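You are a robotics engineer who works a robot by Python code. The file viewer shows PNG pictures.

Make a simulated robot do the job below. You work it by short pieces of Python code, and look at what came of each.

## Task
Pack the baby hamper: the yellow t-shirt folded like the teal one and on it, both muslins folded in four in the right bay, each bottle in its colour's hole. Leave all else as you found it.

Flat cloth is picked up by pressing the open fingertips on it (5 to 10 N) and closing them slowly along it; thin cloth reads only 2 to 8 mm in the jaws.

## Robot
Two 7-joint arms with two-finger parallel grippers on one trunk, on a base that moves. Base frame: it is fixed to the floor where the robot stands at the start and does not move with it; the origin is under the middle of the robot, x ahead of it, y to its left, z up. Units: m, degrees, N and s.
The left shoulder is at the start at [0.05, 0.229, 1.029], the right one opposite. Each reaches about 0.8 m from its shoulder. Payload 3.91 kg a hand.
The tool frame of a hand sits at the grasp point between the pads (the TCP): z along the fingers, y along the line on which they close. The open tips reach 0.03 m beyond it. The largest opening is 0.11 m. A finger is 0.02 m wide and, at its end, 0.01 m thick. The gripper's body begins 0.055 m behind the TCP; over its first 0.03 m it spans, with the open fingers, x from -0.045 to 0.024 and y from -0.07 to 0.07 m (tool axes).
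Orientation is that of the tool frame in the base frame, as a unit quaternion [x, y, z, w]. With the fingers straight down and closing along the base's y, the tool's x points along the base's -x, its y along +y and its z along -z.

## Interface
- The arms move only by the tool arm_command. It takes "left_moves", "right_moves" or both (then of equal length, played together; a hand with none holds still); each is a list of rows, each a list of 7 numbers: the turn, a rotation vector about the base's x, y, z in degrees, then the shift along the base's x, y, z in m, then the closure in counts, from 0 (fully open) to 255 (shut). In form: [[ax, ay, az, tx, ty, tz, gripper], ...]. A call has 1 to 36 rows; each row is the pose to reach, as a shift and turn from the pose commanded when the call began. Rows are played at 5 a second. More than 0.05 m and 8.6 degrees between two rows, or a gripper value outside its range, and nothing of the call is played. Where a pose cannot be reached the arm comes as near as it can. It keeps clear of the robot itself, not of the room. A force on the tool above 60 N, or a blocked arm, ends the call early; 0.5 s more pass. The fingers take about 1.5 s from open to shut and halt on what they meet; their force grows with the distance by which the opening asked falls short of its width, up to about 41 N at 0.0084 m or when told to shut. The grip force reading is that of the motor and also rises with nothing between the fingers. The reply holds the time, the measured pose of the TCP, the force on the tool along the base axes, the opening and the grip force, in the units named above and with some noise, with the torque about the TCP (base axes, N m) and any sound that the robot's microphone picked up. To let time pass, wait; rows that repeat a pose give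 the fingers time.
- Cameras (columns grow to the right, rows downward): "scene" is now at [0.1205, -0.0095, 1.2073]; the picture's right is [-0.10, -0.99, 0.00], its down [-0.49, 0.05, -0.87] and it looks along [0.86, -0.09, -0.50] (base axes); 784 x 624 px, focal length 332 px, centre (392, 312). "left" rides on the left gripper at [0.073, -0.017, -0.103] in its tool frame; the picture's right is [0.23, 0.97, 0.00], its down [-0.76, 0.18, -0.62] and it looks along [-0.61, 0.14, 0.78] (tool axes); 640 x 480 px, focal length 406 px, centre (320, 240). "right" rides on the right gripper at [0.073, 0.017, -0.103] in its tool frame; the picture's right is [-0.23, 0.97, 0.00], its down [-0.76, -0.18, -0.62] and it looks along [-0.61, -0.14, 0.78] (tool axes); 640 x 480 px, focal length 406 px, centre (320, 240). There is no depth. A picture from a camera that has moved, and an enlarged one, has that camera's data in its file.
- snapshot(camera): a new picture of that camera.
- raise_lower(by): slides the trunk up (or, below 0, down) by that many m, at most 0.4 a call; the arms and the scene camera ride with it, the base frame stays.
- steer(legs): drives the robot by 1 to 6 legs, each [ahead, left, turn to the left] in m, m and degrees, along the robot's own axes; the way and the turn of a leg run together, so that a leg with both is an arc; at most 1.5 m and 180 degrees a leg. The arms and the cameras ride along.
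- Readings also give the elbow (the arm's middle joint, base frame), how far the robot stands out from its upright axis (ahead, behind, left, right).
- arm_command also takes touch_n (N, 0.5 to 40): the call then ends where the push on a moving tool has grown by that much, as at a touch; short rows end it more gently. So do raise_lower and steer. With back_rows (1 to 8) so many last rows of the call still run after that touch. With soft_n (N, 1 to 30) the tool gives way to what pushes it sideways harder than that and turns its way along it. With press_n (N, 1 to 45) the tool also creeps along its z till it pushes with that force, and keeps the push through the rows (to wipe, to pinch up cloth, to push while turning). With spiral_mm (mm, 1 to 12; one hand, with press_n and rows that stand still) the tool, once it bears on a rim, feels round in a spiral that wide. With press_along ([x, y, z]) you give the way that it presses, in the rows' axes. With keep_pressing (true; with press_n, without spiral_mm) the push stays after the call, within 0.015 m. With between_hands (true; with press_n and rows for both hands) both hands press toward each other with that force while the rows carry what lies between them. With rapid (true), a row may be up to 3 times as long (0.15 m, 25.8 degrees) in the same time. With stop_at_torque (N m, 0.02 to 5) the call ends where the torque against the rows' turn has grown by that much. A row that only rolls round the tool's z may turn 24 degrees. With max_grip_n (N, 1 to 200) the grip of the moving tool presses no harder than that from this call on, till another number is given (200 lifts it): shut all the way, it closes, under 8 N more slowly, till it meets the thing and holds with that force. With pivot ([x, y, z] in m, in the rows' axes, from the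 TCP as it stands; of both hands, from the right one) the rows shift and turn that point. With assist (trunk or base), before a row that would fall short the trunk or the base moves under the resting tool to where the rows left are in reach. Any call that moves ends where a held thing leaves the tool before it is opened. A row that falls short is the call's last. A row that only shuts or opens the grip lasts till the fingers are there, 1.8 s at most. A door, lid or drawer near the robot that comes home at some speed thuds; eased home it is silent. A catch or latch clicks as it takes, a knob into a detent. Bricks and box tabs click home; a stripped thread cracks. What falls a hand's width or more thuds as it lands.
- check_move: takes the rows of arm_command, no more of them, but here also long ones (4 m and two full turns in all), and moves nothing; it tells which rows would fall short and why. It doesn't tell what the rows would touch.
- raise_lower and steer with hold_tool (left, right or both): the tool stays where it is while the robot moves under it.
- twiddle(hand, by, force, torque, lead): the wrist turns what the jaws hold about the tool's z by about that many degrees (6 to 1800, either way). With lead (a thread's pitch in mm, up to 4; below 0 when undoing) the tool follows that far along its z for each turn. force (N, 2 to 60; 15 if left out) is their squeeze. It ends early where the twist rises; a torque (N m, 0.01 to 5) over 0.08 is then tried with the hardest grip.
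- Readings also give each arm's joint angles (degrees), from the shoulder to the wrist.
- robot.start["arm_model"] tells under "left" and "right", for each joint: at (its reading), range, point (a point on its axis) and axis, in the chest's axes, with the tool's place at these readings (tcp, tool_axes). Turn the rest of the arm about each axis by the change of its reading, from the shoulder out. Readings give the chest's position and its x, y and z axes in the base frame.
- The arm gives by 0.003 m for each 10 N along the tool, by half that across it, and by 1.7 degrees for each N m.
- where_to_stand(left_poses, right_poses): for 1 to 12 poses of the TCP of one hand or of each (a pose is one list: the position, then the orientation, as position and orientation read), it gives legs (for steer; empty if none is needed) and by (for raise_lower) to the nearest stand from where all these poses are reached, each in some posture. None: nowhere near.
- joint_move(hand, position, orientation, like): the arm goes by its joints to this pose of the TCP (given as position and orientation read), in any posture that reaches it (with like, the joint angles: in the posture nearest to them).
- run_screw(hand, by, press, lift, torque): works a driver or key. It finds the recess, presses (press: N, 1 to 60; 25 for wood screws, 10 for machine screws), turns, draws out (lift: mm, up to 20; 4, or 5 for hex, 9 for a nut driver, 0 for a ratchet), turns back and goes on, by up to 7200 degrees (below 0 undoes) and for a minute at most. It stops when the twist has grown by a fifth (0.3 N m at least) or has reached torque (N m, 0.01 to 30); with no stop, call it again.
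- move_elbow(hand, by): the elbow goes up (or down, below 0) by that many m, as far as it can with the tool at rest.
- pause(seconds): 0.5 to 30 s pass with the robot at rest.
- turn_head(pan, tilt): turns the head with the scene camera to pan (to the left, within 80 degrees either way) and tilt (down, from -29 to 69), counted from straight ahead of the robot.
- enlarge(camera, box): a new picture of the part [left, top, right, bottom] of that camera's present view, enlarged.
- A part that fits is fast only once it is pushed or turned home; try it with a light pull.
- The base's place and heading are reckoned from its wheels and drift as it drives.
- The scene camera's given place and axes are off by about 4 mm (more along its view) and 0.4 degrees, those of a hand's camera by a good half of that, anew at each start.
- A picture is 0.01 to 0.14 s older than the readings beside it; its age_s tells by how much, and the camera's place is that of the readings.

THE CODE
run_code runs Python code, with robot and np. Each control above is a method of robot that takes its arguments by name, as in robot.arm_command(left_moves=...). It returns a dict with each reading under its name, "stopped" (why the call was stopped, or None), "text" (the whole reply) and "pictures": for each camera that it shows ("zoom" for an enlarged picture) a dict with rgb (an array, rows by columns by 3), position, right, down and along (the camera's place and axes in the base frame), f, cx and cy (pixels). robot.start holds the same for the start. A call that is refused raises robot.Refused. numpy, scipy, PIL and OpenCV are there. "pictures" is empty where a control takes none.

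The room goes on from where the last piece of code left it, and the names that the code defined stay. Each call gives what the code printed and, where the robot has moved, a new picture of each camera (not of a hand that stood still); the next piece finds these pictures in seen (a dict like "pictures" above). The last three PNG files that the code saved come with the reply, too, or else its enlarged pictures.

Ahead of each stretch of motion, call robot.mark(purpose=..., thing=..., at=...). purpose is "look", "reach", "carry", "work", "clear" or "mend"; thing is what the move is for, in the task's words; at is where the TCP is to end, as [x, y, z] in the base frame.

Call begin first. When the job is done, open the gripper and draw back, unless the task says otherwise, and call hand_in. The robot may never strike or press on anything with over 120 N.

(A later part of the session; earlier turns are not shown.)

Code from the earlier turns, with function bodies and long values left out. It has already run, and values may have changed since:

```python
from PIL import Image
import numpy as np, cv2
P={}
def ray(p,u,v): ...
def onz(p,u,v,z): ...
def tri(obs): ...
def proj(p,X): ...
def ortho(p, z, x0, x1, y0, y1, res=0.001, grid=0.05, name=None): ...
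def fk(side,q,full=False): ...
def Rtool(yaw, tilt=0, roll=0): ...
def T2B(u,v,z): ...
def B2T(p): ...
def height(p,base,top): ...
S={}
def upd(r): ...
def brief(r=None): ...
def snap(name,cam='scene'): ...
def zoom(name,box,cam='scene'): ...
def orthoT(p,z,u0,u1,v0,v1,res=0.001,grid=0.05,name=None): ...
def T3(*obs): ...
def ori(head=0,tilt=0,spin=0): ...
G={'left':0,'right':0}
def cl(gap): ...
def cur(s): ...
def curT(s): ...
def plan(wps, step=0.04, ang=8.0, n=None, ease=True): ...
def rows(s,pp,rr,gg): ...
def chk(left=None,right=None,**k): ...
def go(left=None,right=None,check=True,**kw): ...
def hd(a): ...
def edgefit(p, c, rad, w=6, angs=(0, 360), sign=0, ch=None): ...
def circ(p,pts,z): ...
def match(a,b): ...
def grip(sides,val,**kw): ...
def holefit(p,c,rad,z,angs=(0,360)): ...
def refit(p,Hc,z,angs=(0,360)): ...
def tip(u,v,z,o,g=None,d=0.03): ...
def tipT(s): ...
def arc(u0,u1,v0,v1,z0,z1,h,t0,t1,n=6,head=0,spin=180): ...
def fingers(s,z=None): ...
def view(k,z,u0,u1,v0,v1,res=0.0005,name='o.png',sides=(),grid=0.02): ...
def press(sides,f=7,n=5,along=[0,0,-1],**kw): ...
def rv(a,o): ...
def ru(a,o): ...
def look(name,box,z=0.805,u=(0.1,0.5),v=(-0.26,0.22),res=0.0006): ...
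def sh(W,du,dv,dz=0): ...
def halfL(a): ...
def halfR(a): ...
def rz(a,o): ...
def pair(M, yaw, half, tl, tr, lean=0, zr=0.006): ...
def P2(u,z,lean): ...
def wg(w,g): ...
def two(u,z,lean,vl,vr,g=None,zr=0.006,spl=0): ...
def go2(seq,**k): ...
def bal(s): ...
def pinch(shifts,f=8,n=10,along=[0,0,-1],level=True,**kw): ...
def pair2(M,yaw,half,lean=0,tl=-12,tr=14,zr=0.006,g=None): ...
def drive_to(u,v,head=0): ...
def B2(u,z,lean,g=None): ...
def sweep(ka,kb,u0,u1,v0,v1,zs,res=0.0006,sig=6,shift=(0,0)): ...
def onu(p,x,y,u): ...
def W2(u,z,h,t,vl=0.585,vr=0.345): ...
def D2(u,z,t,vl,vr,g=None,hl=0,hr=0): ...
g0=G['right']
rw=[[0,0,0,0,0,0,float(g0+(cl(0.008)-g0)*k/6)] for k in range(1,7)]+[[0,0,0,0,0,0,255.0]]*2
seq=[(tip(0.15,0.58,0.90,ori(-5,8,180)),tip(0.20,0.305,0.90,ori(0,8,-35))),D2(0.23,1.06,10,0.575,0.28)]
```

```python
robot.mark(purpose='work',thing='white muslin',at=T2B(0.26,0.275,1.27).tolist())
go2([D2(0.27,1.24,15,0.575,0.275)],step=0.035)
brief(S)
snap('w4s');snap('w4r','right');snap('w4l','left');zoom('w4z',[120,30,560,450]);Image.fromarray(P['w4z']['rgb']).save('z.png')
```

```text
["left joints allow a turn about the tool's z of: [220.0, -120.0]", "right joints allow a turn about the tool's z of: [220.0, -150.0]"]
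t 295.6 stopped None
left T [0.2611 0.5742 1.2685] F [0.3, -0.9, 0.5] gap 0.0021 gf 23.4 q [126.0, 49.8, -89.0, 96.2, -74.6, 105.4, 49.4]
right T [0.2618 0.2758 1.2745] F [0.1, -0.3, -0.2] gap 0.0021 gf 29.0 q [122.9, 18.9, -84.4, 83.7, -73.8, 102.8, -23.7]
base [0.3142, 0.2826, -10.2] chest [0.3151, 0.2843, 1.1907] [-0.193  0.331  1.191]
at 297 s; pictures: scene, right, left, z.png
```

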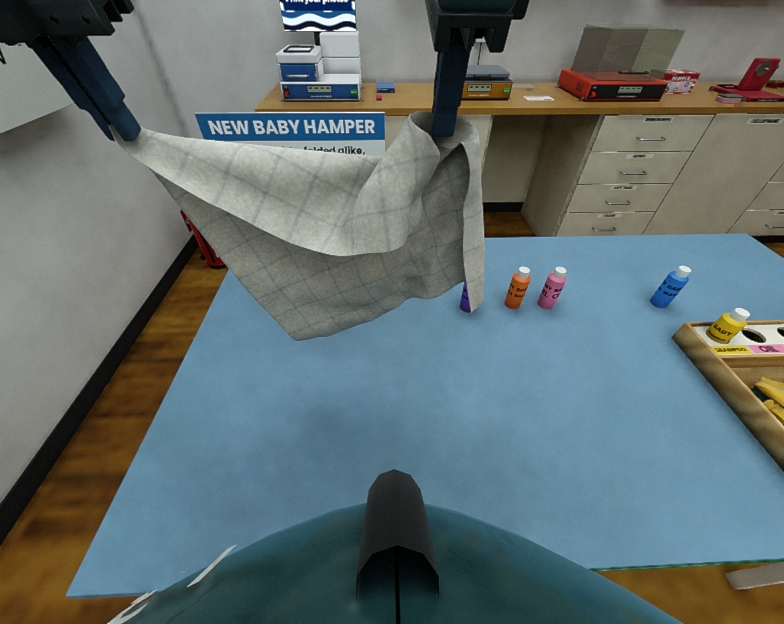

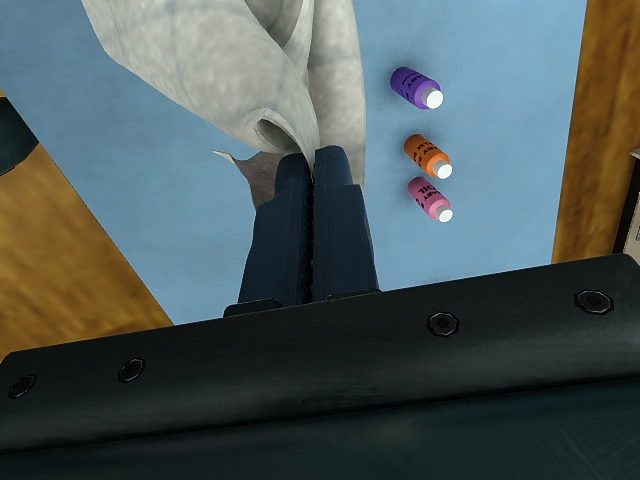

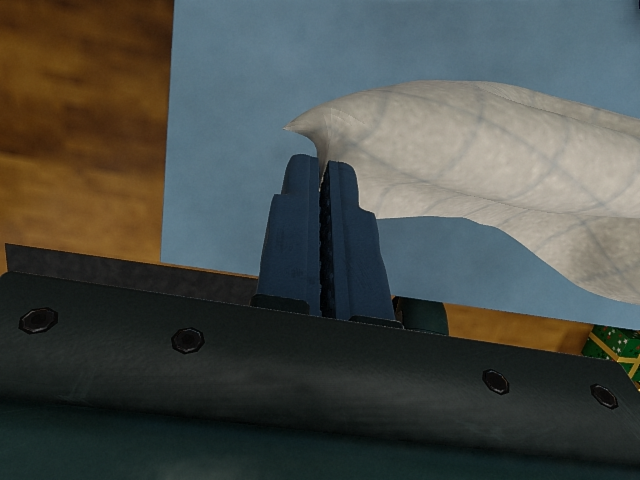

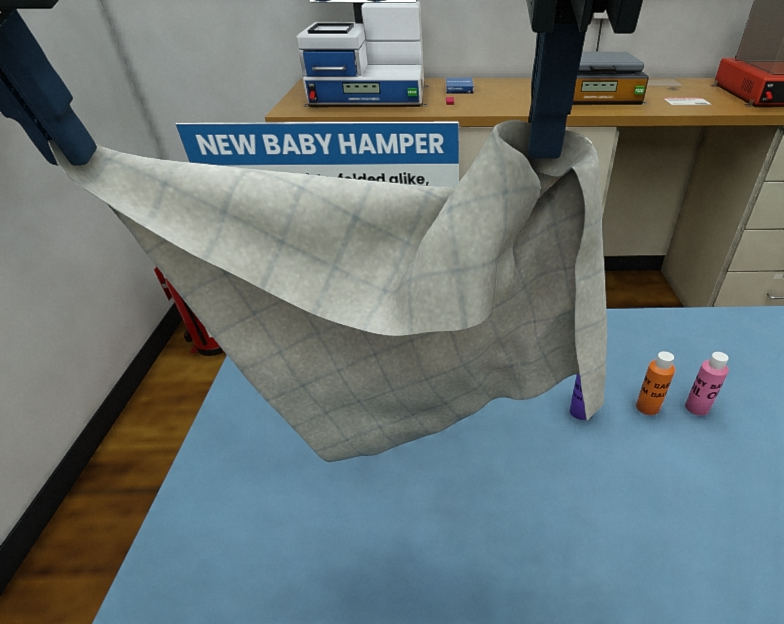

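```python
def enh(im):
    a=im.astype(float);g=a.mean(2);l=cv2.createCLAHE(3.0,(4,4)).apply(g.astype(np.uint8)).astype(float)
    return np.clip(a*(l/(g+1e-3))[...,None],0,255).astype(np.uint8)
zoom('w4z2',[310,95,510,275]);Image.fromarray(enh(P['w4z2']['rgb'])).save('z.png')
zoom('w4z3',[330,170,520,330]);Image.fromarray(enh(P['w4z3']['rgb'])).save('z2.png')
zoom('w4z4',[380,95,500,190]);Image.fromarray(enh(P['w4z4']['rgb'])).save('z3.png')
```

```text
at 297 s; pictures: z.png, z2.png, z3.png
```

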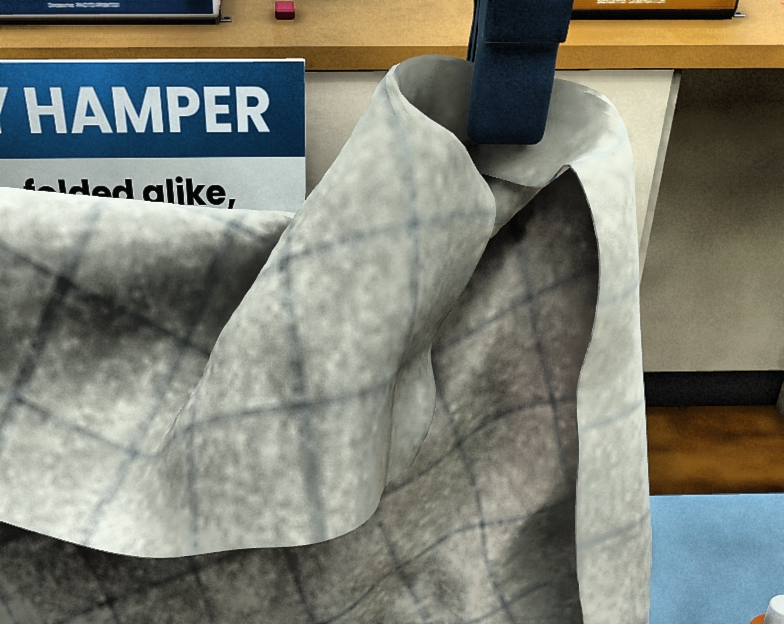

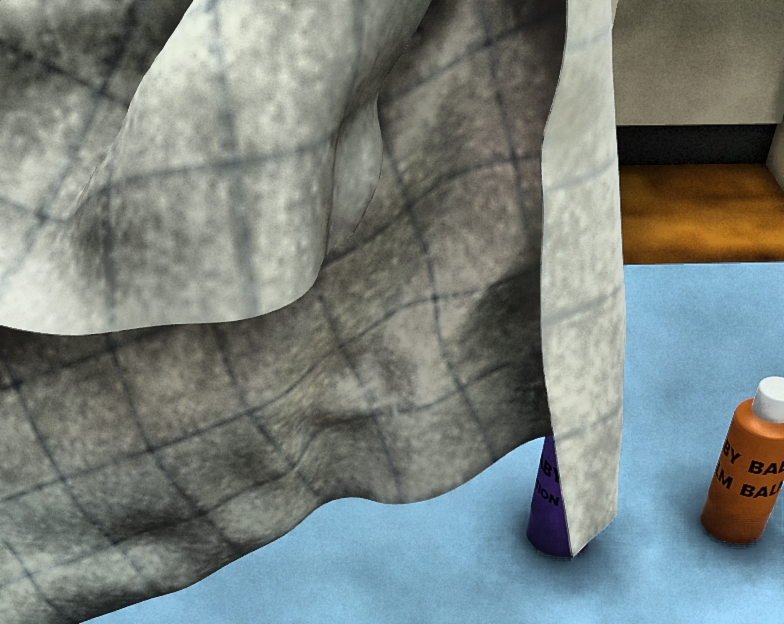

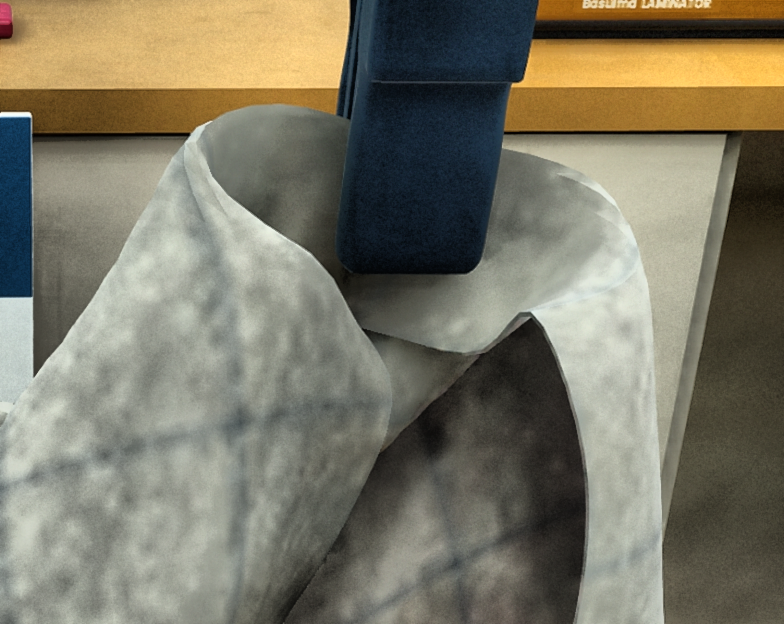

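```python
print(B2T(onu(P['w4s'],297,340,0.28)) if True else '', T3(('w4z',590,420),('w4r',213,152)))
def E2(ul,zl,ur,zr,tl,tr,vl=0.585,vr=0.265,g=None): return tip(ul,vl,zl,ori(0,tl,180),g),tip(ur,vr,zr,ori(0,tr,-90),g)
seq=[E2(0.22,1.185,0.22,1.05,12,10),E2(0.25,1.145,0.25,1.005,12,10),E2(0.33,1.125,0.32,0.985,15,10),E2(0.45,1.05,0.40,0.925,20,10),E2(0.55,0.88,0.445,0.835,25,10)]
chk([s[0] for s in seq],[s[1] for s in seq],step=0.035)
```

```text
[-0.2597  0.5218  0.9189] (array([0.2143, 0.2201, 1.0466]), [0.0018, 0.0018])
rows 21 every row is in reach
at 297 s; pictures: scene
```

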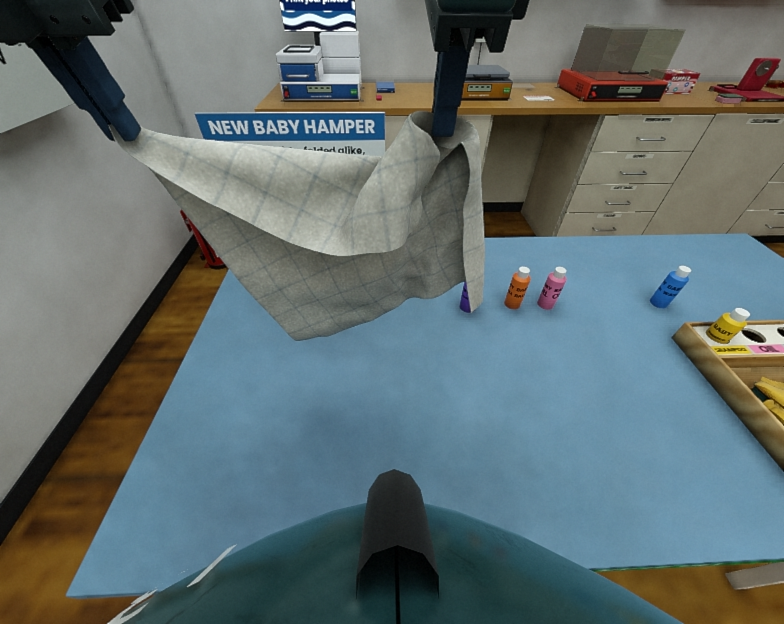

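```python
robot.mark(purpose='work',thing='white muslin',at=T2B(0.22,0.265,1.07).tolist())
go2([E2(0.22,1.195,0.22,1.045,12,10)],step=0.035)
snap('w5s');snap('w5r','right');snap('w5l','left');zoom('w5z',[70,120,560,520]);Image.fromarray(P['w5z']['rgb']).save('z.png')
brief(S)
```

```text
["left joints allow a turn about the tool's z of: [230.0, -120.0]", "right joints allow a turn about the tool's z of: [180.0, -160.0]"]
t 298.9 stopped None
left T [0.2141 0.5851 1.2241] F [0.2, -1.9, 0.2] gap 0.0021 gf 23.6 q [124.0, 58.3, -88.9, 109.8, -72.0, 104.8, 55.1]
right T [0.2149 0.2647 1.075 ] F [0.2, 0.8, 0.3] gap 0.0021 gf 30.1 q [106.3, 27.9, -94.6, 112.2, -85.3, 86.2, -6.8]
base [0.3142, 0.2826, -10.2] chest [0.3152, 0.2842, 1.1919] [-0.193  0.331  1.192]
at 301 s; pictures: scene, right, left, z.png
```

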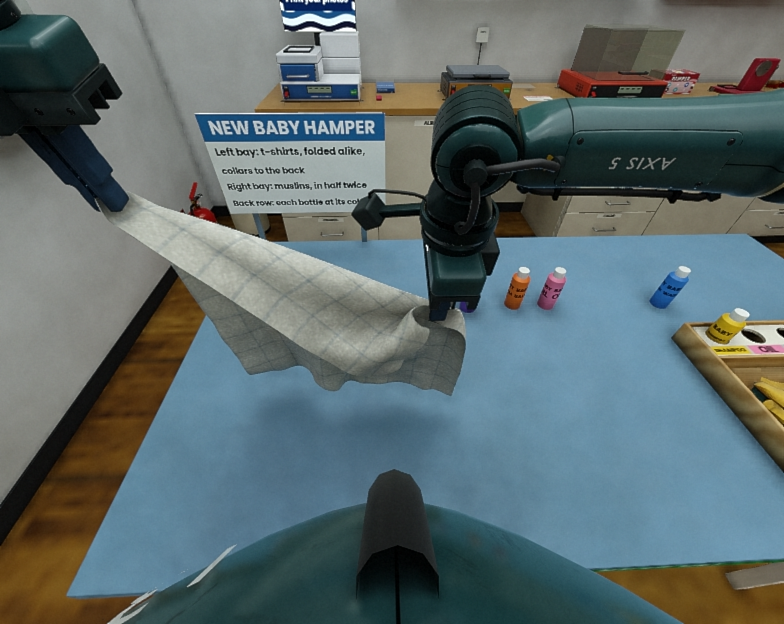

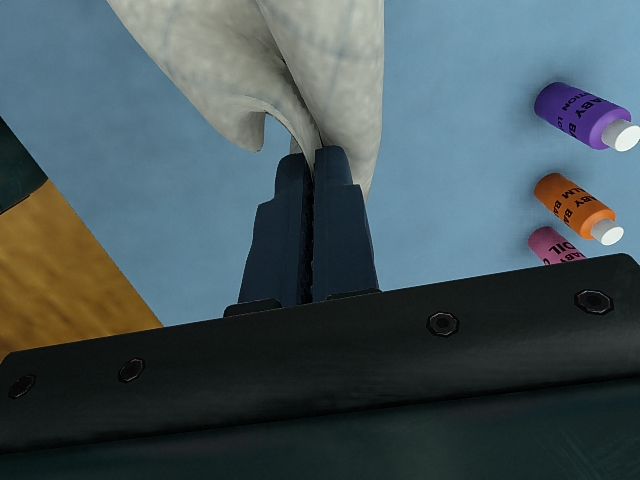

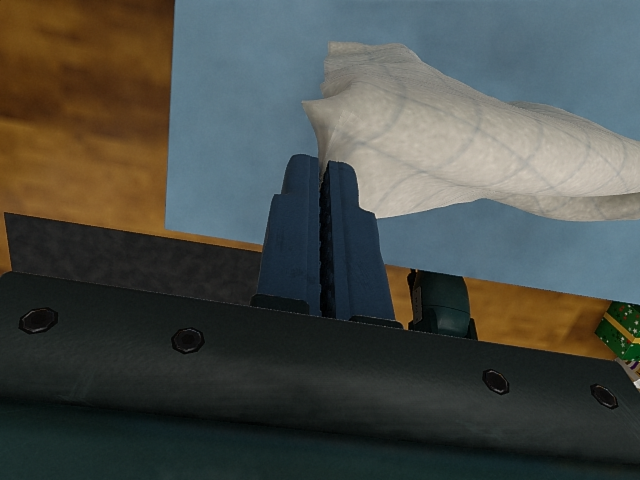

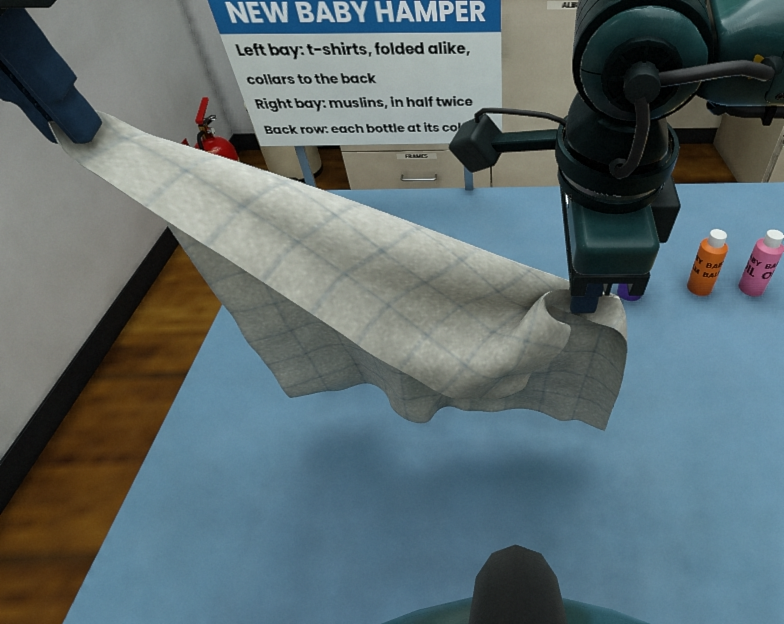

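```python
print(T3(('w5z',288,395),('w5l',329,43)))
for px in [(605,430),(420,422),(288,395)]:
    print(px,[np.round(onu(P['w5z'],*px,uu),3) for uu in (0.2,0.23,0.26)])
```

```text
(array([0.2599, 0.5722, 0.8594]), [0.0048, 0.0048])
(605, 430) [array([0.2  , 0.229, 0.871]), array([0.23 , 0.218, 0.821]), array([0.26 , 0.208, 0.77 ])]
(420, 422) [array([0.2  , 0.418, 0.891]), array([0.23 , 0.427, 0.843]), array([0.26 , 0.437, 0.794])]
(288, 395) [array([0.2  , 0.534, 0.941]), array([0.23 , 0.556, 0.898]), array([0.26 , 0.578, 0.855])]
at 301 s; pictures: none, as the robot has not moved
```

```python
robot.mark(purpose='work',thing='white muslin',at=T2B(0.455,0.27,0.865).tolist())
seq=[E2(0.235,1.148,0.23,1.008,12,10,vr=0.27),E2(0.30,1.122,0.29,0.985,14,10,vr=0.272),E2(0.37,1.09,0.355,0.953,16,10,vr=0.275),E2(0.455,1.005,0.415,0.90,20,8,vr=0.272),E2(0.54,0.86,0.455,0.835,22,5,vr=0.27)]
go2(seq,step=0.03)
snap('w6s');snap('w6r','right');snap('w6l','left')
look('w6z',[180,240,520,470],z=0.802,u=(0.15,0.62),v=(0.12,0.68),res=0.0007)
brief(S)
```

```text
Traceback (most recent call last):
  File "code118", line 3, in <module>
    go2(seq,step=0.03)
    ~~~^^^^^^^^^^^^^^^
  File "code73", line 4, in go2
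    def go2(seq,**k): return go([s[0] for s in seq],[s[1] for s in seq],**k)
                             ~~^^^^^^^^^^^^^^^^^^^^^^^^^^^^^^^^^^^^^^^^^^^^^
  File "code16", line 8, in go
    if not t.startswith('every'): raise RuntimeError(f'N={N} '+t)
                                  ^^^^^^^^^^^^^^^^^^^^^^^^^^^^^^^
RuntimeError: N=18 right hand would fall short: row 17, 18 (row 17: the arm is stretched; short by 0.01 m and 0.0 degrees; the last pose is in reach with the trunk moved by -0.05 m; with assist the robot looks for a place from which the rows are in reach)
at 301 s; pictures: scene
```

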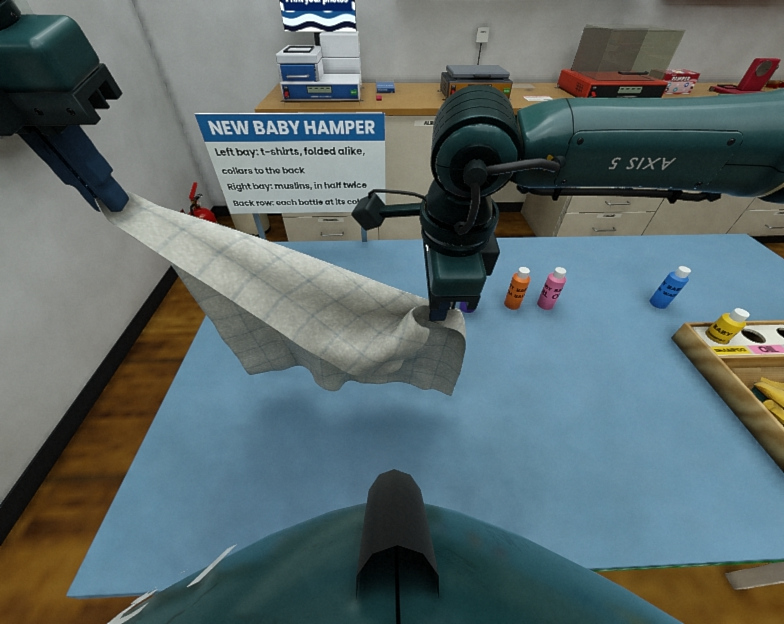

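```python
robot.mark(purpose='work',thing='white muslin',at=T2B(0.44,0.27,0.865).tolist())
seq=[E2(0.235,1.148,0.23,1.008,12,10,vr=0.27),E2(0.30,1.122,0.29,0.985,14,12,vr=0.272),E2(0.365,1.09,0.35,0.953,18,15,vr=0.275),E2(0.45,1.005,0.41,0.90,24,18,vr=0.272),E2(0.53,0.86,0.448,0.835,30,20,vr=0.27)]
go2(seq,step=0.03)
snap('w6s');snap('w6r','right');snap('w6l','left')
look('w6z',[180,240,520,470],z=0.802,u=(0.15,0.62),v=(0.12,0.68),res=0.0007)
brief(S)
```

```text
["left joints allow a turn about the tool's z of: [200.0, -140.0]", "right joints allow a turn about the tool's z of: [210.0, -130.0]"]
t 304.7 stopped None
left T [0.5155 0.5854 0.8864] F [-0.1, -1.0, 1.5] gap 0.0021 gf 23.2 q [79.7, 25.6, -100.1, 45.7, -101.2, 45.9, 29.0]
right T [0.4379 0.27   0.8627] F [0.5, -0.2, 0.0] gap 0.0021 gf 29.2 q [80.2, 6.4, -104.5, 51.9, -105.0, 58.4, -37.4]
base [0.3142, 0.2826, -10.2] chest [0.3152, 0.2843, 1.1917] [-0.193  0.332  1.192]
at 305 s; pictures: scene, right, left, z.png, o1.png
```

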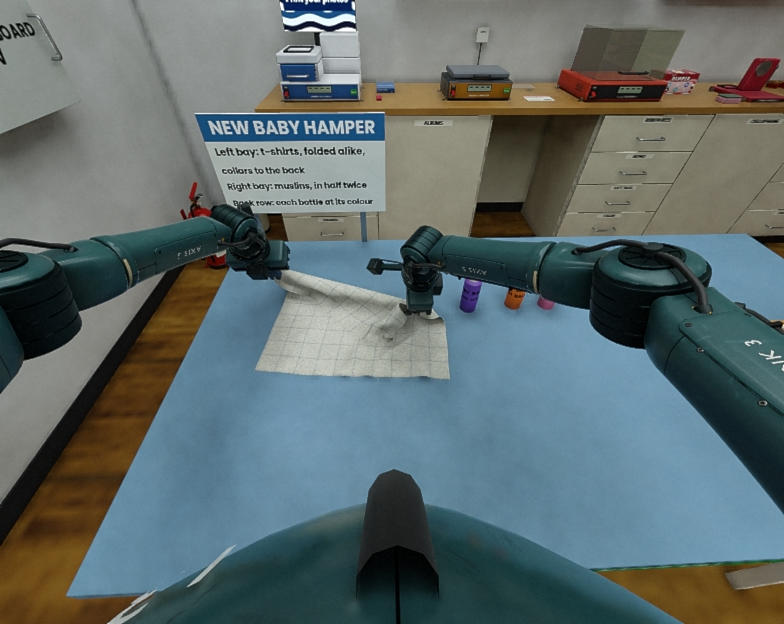

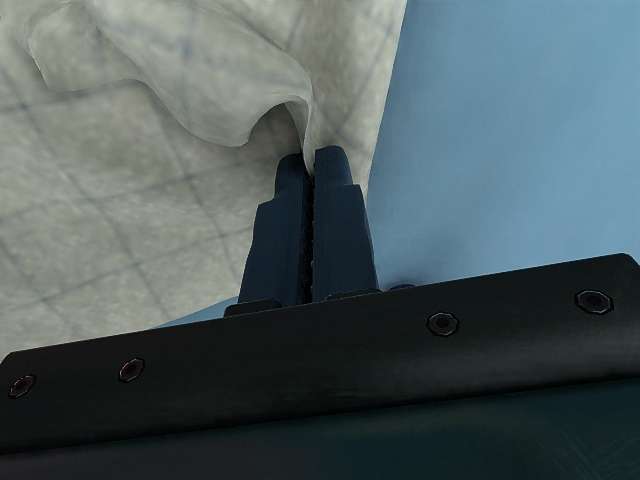

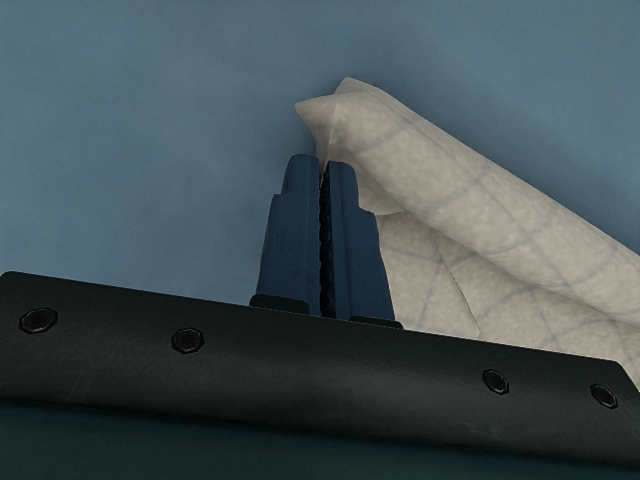

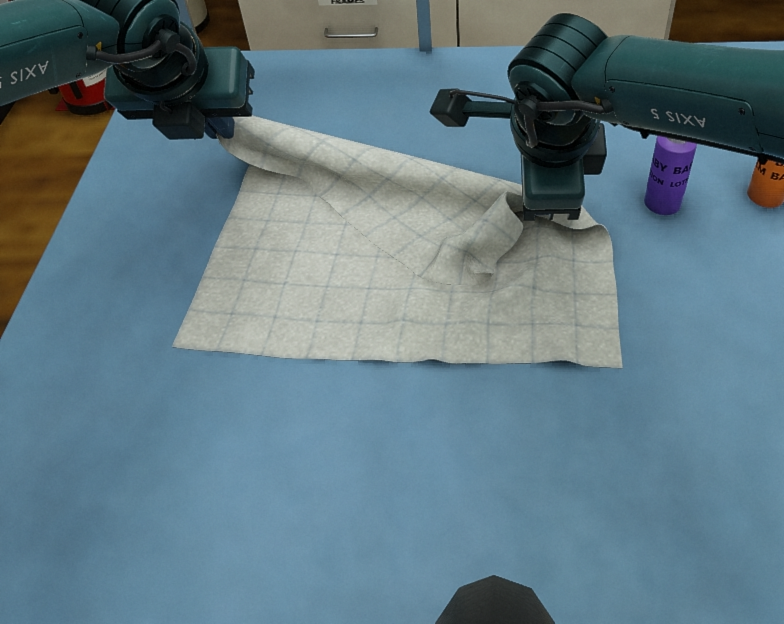

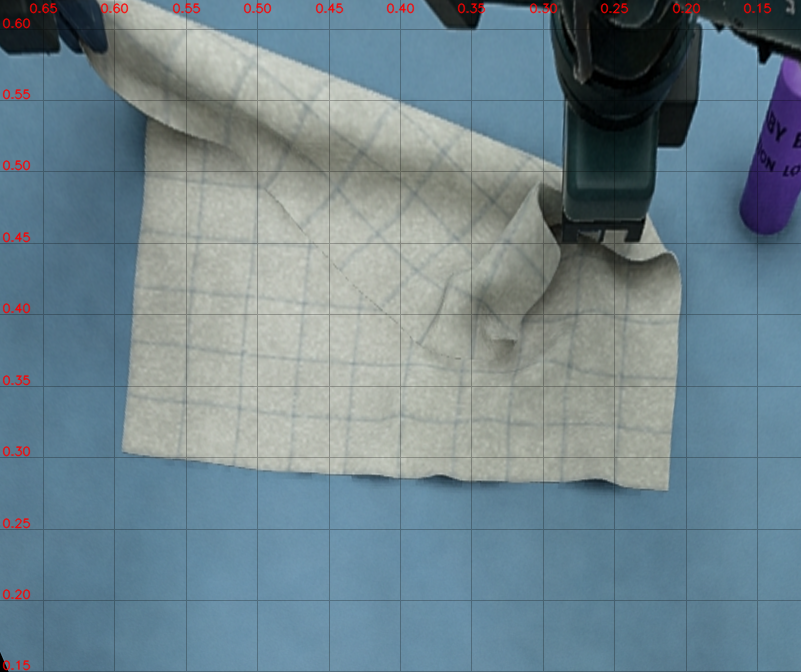

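```python
robot.mark(purpose='reach',thing='white muslin',at=T2B(0.315,0.227,0.875).tolist())
g=cl(0.062)
oL=ori(-4,0,90);oR=ori(-4,0,-90)
seq=[(tip(0.532,0.585,0.862,ori(0,30,180),cl(0.03)),tip(0.448,0.27,0.838,ori(0,20,-90),cl(0.03))),
     (tip(0.52,0.585,0.90,ori(0,26,170),cl(0.045)),tip(0.44,0.268,0.885,ori(0,18,-90),cl(0.045))),
     (tip(0.40,0.58,0.895,ori(-2,9,118),g),tip(0.36,0.24,0.89,ori(-2,6,-90),g)),
     (tip(0.341,0.575,0.845,oL,g),tip(0.317,0.227,0.851,oR,g))]
go2(seq,step=0.035)
snap('w7s');snap('w7r','right');snap('w7l','left')
a=view('w7l',0.797,0.26,0.42,0.51,0.65,0.0004,None,sides=('left',));b=view('w7r',0.803,0.24,0.40,0.16,0.30,0.0004,None,sides=('right',))
Image.fromarray(np.hstack([a,b])).save('o1.png');brief(S)
```

```text
["left joints allow a turn about the tool's z of: [110.0, -220.0]", "right joints allow a turn about the tool's z of: [200.0, -140.0]"]
Traceback (most recent call last):
  File "code120", line 11, in <module>
    Image.fromarray(np.hstack([a,b])).save('o1.png');brief(S)
                    ~~~~~~~~~^^^^^^^
ValueError: all the input array dimensions except for the concatenation axis must match exactly, but along dimension 0, the array at index 0 has size 400 and the array at index 1 has size 401
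at 308 s; pictures: scene, right, left
```

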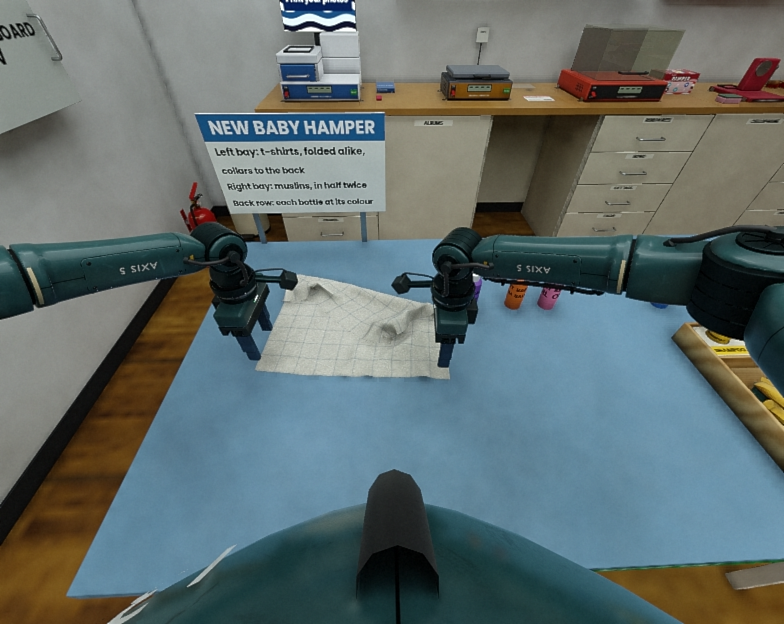

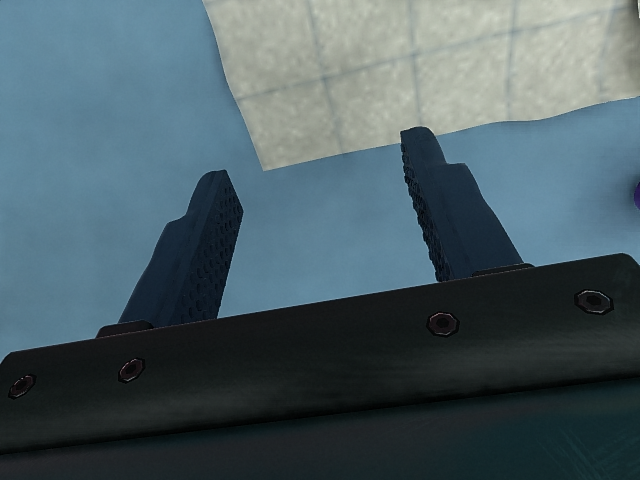

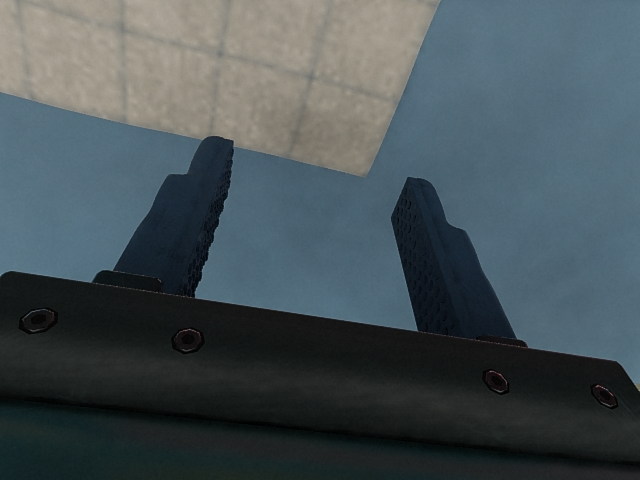

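```python
Image.fromarray(np.hstack([a[:400],b[:400]])).save('o1.png');brief(S)
print(B2T(onz(P['w7l'],366,177,0.797)),B2T(onz(P['w7r'],263,170,0.803)))
look('w7z',[240,260,470,400],z=0.802,u=(0.25,0.65),v=(0.15,0.65),res=0.0007)
Image.fromarray(np.hstack([a[:400],b[:400]])).save('o2.png')
```

```text
t 308.3 stopped None
left T [0.3407 0.575  0.8743] F [0.3, -0.8, 0.6] gap 0.0627 gf 0.0 q [84.4, 40.7, -105.0, 78.8, -90.1, 70.6, -54.4]
right T [0.3173 0.2261 0.8803] F [-0.1, 0.1, 0.2] gap 0.0624 gf 0.1 q [84.3, 22.2, -103.9, 79.0, -92.2, 73.6, -29.1]
base [0.3142, 0.2826, -10.2] chest [0.3152, 0.2842, 1.1918] [-0.193  0.331  1.192]
[0.3141 0.5971 0.797 ] [0.2832 0.211  0.803 ]
at 308 s; pictures: z.png, o1.png, o2.png
```

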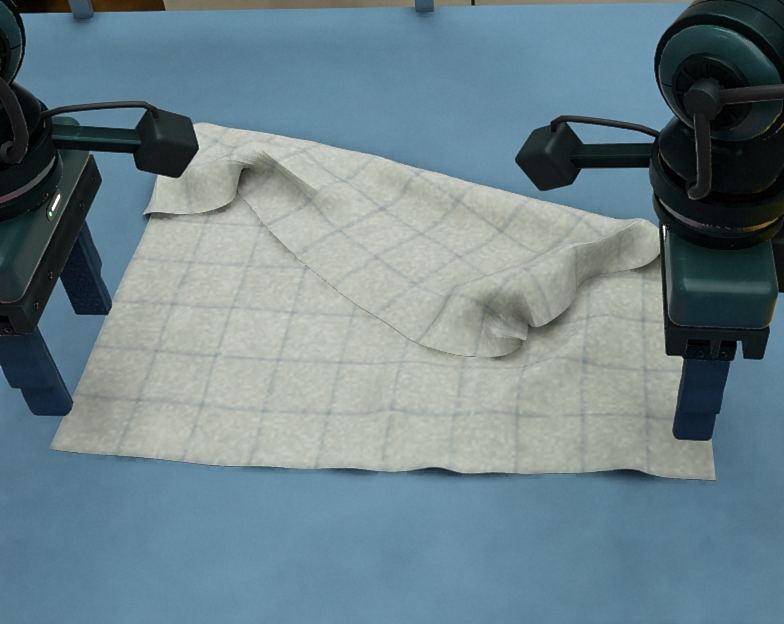

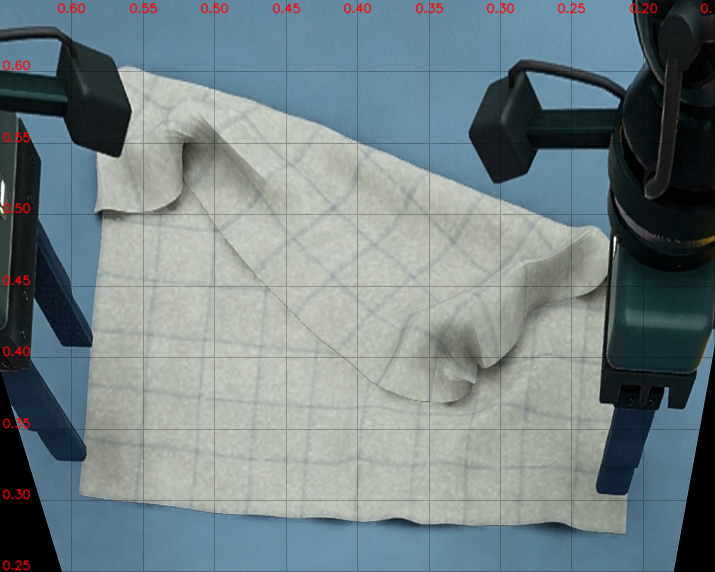

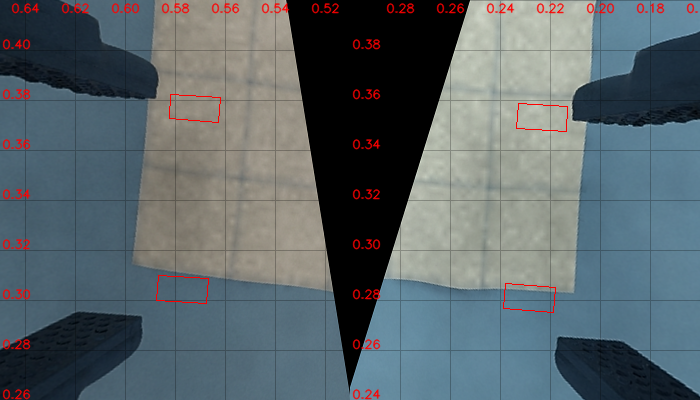

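```python
robot.mark(purpose='reach',thing='white muslin',at=T2B(0.324,0.226,0.834).tolist())
t0={s:np.array(S[s+'_wrist_torque']) for s in ('left','right')}
go2([(tip(0.351,0.576,0.802,oL),tip(0.3245,0.226,0.809,oR))],step=0.02)
press(['left','right'],7,4,keep_pressing=True)
brief(S);print(tipT('left'),tipT('right'),bal('left'),bal('right'))
pinch({'left':(0,0),'right':(0,0)},f=7,n=9)
brief(S)
```

```text
["left joints allow a turn about the tool's z of: [110.0, -230.0]", "right joints allow a turn about the tool's z of: [200.0, -140.0]"]
[]
t 310.9 stopped None
left T [0.3518 0.5759 0.8267] F [0.8, -0.6, 8.1] gap 0.0611 gf 0.0 q [78.9, 36.1, -105.4, 69.9, -91.1, 66.6, -57.6]
right T [0.3237 0.2268 0.8323] F [-0.8, -0.4, 8.1] gap 0.0598 gf 0.8 q [79.0, 19.4, -105.1, 72.2, -94.3, 69.1, -32.1]
base [0.3142, 0.2826, -10.2] chest [0.3142, 0.2841, 1.1917] [-0.194  0.331  1.192]
[0.3517 0.576  0.7967] [0.3237 0.2269 0.8023] -0.19568054769424006 0.14369622075128544
[]
t 316.5 stopped None
left T [0.3515 0.576  0.8267] F [-0.7, -0.5, 7.7] gap 0.0107 gf 36.8 q [78.9, 36.0, -105.2, 69.7, -91.0, 66.9, -58.0]
right T [0.3239 0.2274 0.8323] F [0.0, 0.6, 7.5] gap 0.0021 gf 36.4 q [79.0, 19.5, -105.0, 72.2, -94.4, 68.9, -32.2]
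base [0.3142, 0.2826, -10.2] chest [0.3142, 0.2842, 1.1917] [-0.194  0.331  1.192]
at 317 s; pictures: scene, right, left
```

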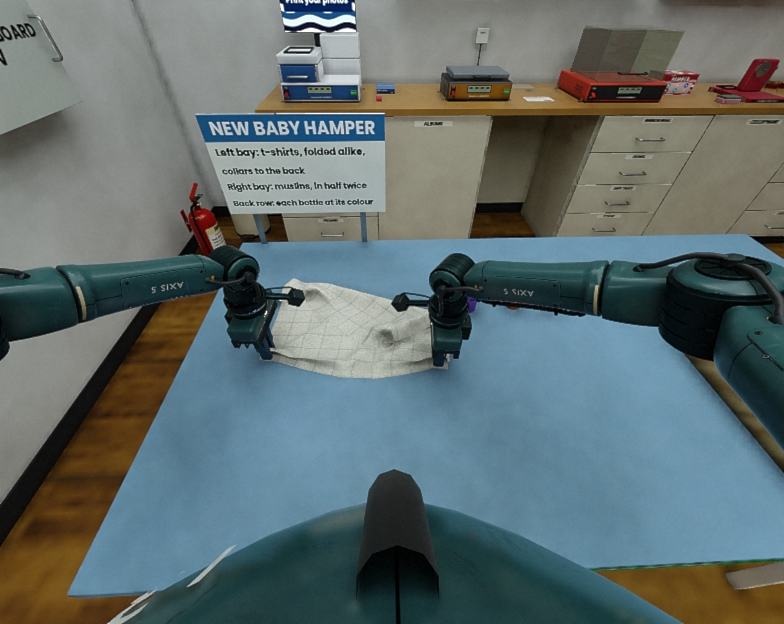

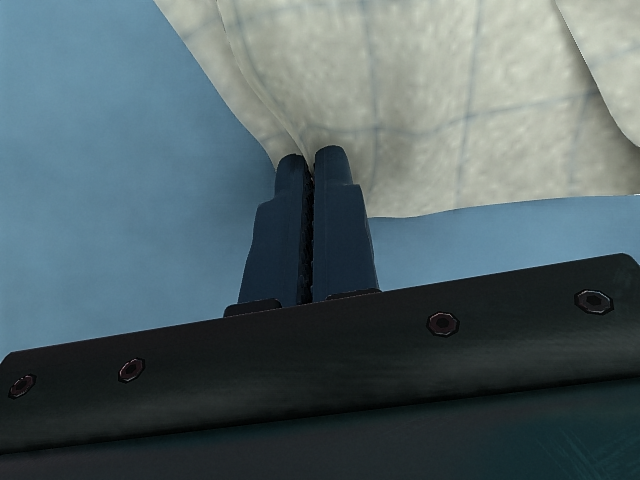

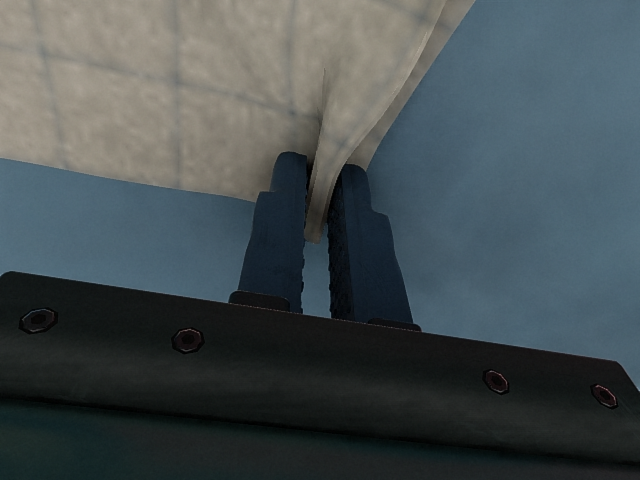

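```python
robot.mark(purpose='work',thing='white muslin',at=T2B(0.22,0.228,1.21).tolist())
seq=[(tip(0.349,0.576,0.85,oL),tip(0.323,0.228,0.856,oR)),two(0.30,1.0,5,0.575,0.228),two(0.215,1.17,8,0.575,0.228)]
go2(seq,step=0.035)
snap('w8s');snap('w8r','right');snap('w8l','left');zoom('w8z',[70,150,560,520]);Image.fromarray(P['w8z']['rgb']).save('z.png')
brief(S)
```

```text
["left joints allow a turn about the tool's z of: [140.0, -210.0]", "right joints allow a turn about the tool's z of: [220.0, -160.0]"]
t 319.8 stopped None
left T [0.2111 0.5752 1.1969] F [0.4, -1.0, 0.5] gap 0.0107 gf 37.0 q [120.1, 57.5, -89.0, 111.0, -71.2, 104.1, -33.0]
right T [0.2111 0.2274 1.202 ] F [0.1, 0.0, -0.3] gap 0.0021 gf 36.4 q [116.5, 31.7, -84.4, 103.7, -70.2, 100.9, -16.1]
base [0.3142, 0.2826, -10.2] chest [0.3154, 0.2843, 1.1909] [-0.193  0.332  1.191]
at 322 s; pictures: scene, right, left, z.png
```

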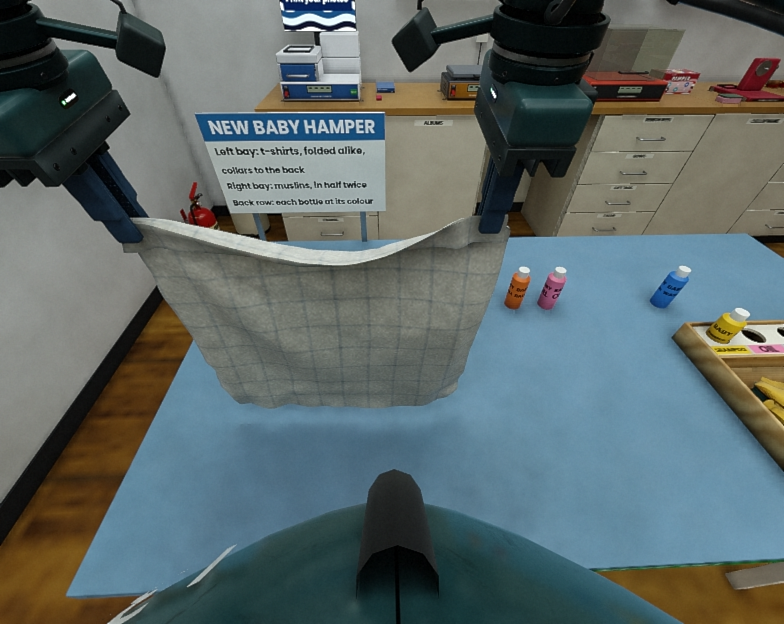

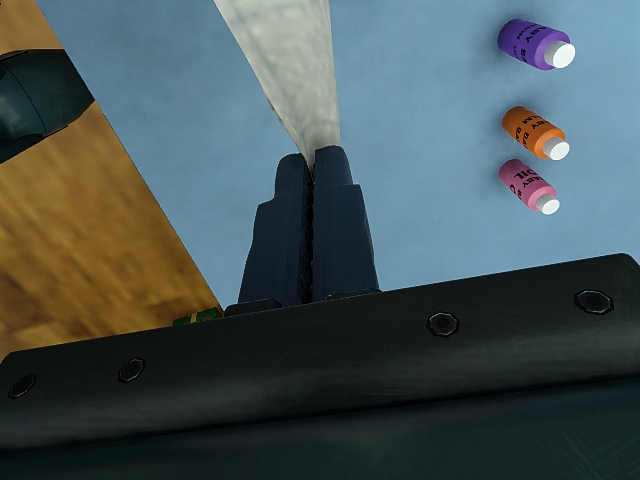

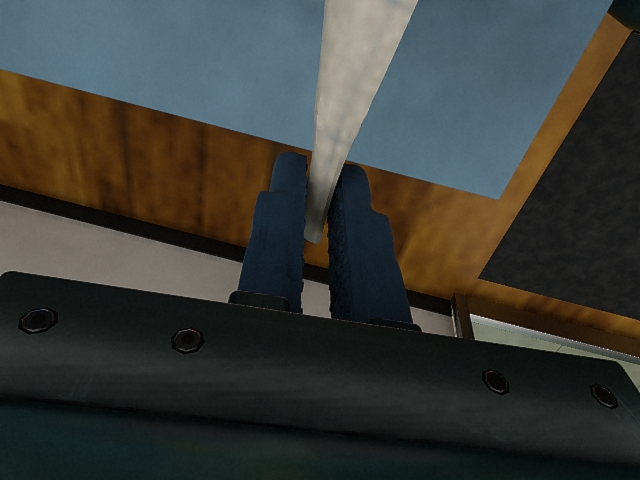

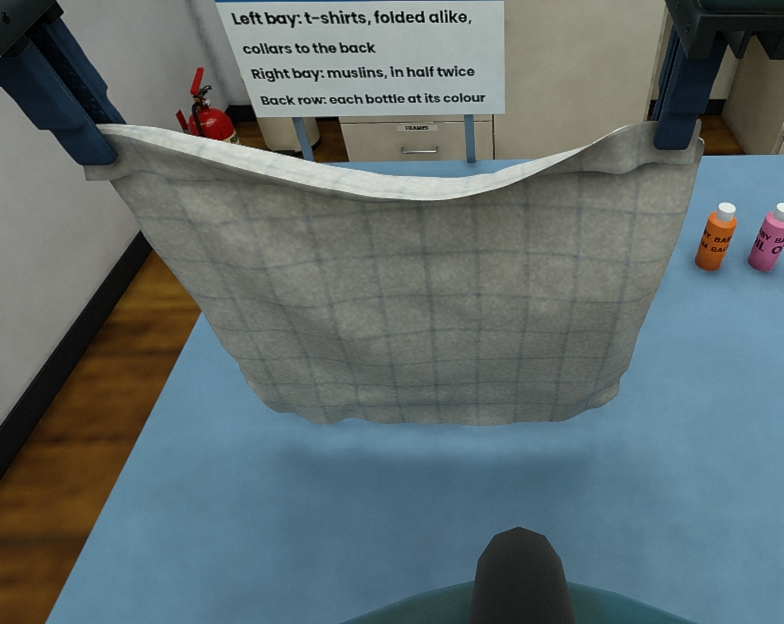

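```python
zoom('w8z2',[195,320,345,430]);Image.fromarray(enh(P['w8z2']['rgb'])).save('z.png')
zoom('w8z3',[345,320,495,430]);Image.fromarray(enh(P['w8z3']['rgb'])).save('z2.png')
for px in [(275,411),(430,425),(560,421),(617,397)]:
    print(px,[np.round(onu(P['w8z'],*px,uu),3) for uu in (0.2,0.22,0.24)])
print([np.round(onu(P['w8z'],430,y,0.22)[2],3) for y in (200,250,297,335,365,390,408,425)])
```

```text
(275, 411) [array([0.2  , 0.564, 0.875]), array([0.22 , 0.581, 0.842]), array([0.24 , 0.598, 0.808])]
(430, 425) [array([0.2  , 0.414, 0.844]), array([0.22 , 0.42 , 0.808]), array([0.24 , 0.426, 0.772])]
(560, 421) [array([0.2  , 0.279, 0.848]), array([0.22 , 0.275, 0.813]), array([0.24 , 0.272, 0.777])]
(617, 397) [array([0.2  , 0.225, 0.893]), array([0.22 , 0.218, 0.86 ]), array([0.24 , 0.211, 0.828])]
[np.float64(1.119), np.float64(1.071), np.float64(1.018), np.float64(0.968), np.float64(0.922), np.float64(0.878), np.float64(0.844), np.float64(0.808)]
at 323 s; pictures: z.png, z2.png
```

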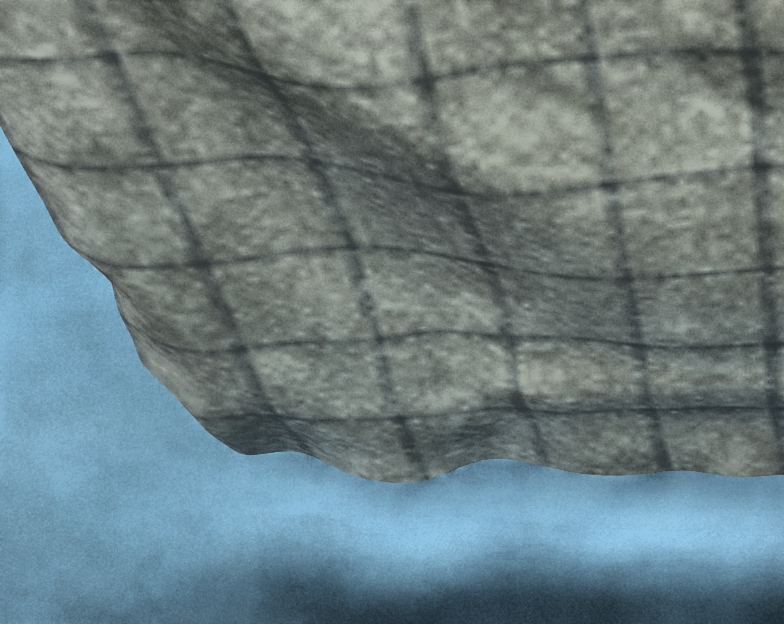

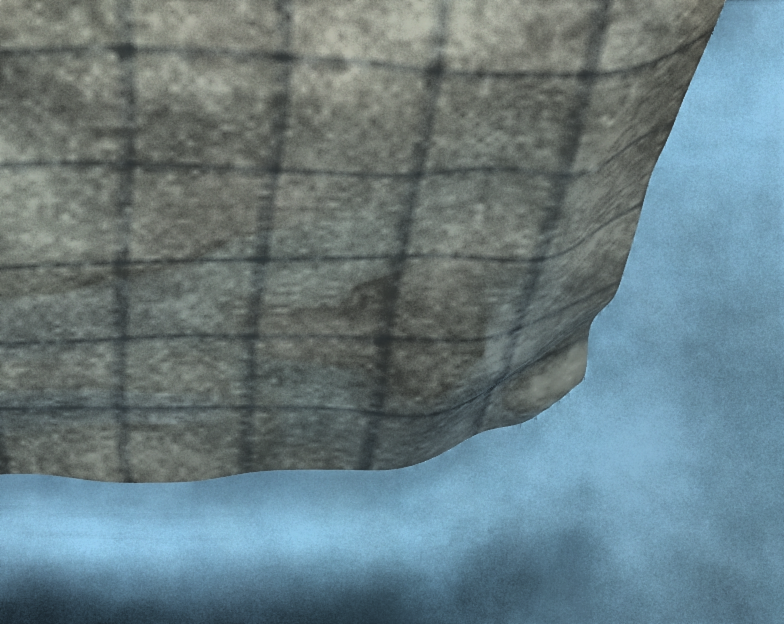

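```python
def tw(u,z,l,g=None): return two(u,z,l,0.575,0.228,g)
for u0 in (0.14,0.16,0.18):
    seq=[tw(u0,1.168,4),tw(u0+0.01,1.14,4),tw(u0+0.055,1.12,4),tw(u0+0.105,1.098,4),tw(u0+0.16,1.04,4),tw(u0+0.215,0.955,4),tw(u0+0.17,0.925,12),tw(u0+0.11,0.87,22),tw(u0+0.075,0.812,28)]
    chk([s[0] for s in seq],[s[1] for s in seq],step=0.03)
```

```text
rows 22 every row is in reach
rows 21 every row is in reach
rows 21 every row is in reach
at 323 s; pictures: scene
```

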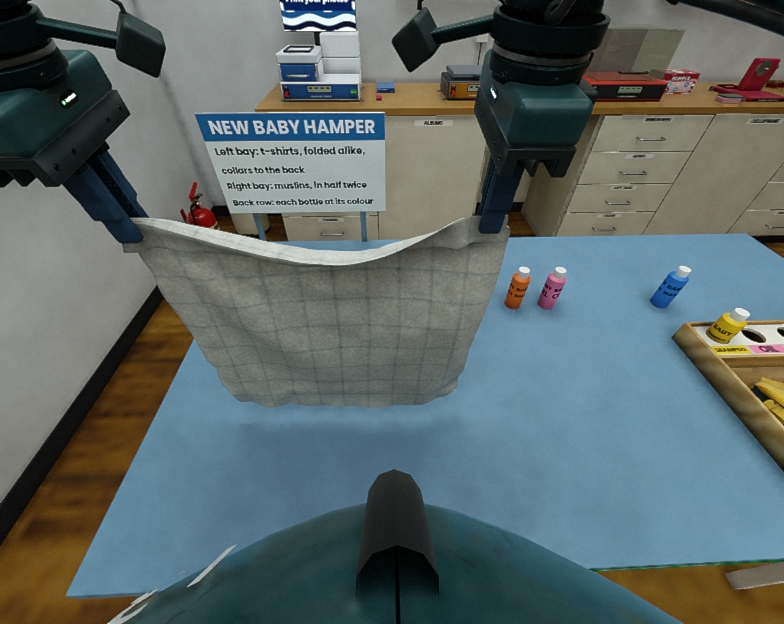

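```python
robot.mark(purpose='work',thing='white muslin',at=T2B(0.35,0.228,1.0).tolist())
u0=0.135
go2([tw(u0,1.17,4)],step=0.025)
seq=[tw(u0+0.018,1.14,4),tw(u0+0.062,1.12,4),tw(u0+0.112,1.097,4),tw(u0+0.165,1.04,4),tw(u0+0.21,0.968,4)]
go2(seq,step=0.026)
snap('w9s');snap('w9r','right');snap('w9l','left')
look('w9z',[140,290,520,520],z=0.802,u=(0.08,0.45),v=(0.15,0.66),res=0.0006)
brief(S)
```

```text
["left joints allow a turn about the tool's z of: [150.0, -200.0]", "right joints allow a turn about the tool's z of: [210.0, -170.0]"]
["left joints allow a turn about the tool's z of: [120.0, -220.0]", "right joints allow a turn about the tool's z of: [210.0, -130.0]"]
t 328.8 stopped None
left T [0.3432 0.5748 0.9977] F [0.2, -0.7, 0.6] gap 0.0107 gf 37.6 q [96.4, 45.2, -100.2, 87.2, -87.9, 81.6, -47.1]
right T [0.3432 0.2282 1.0042] F [0.2, 0.1, 0.0] gap 0.0021 gf 36.0 q [95.3, 23.0, -97.6, 79.8, -87.6, 83.4, -34.5]
base [0.3142, 0.2826, -10.2] chest [0.3153, 0.2841, 1.1914] [-0.193  0.331  1.191]
at 329 s; pictures: scene, right, left, z.png, o1.png
```

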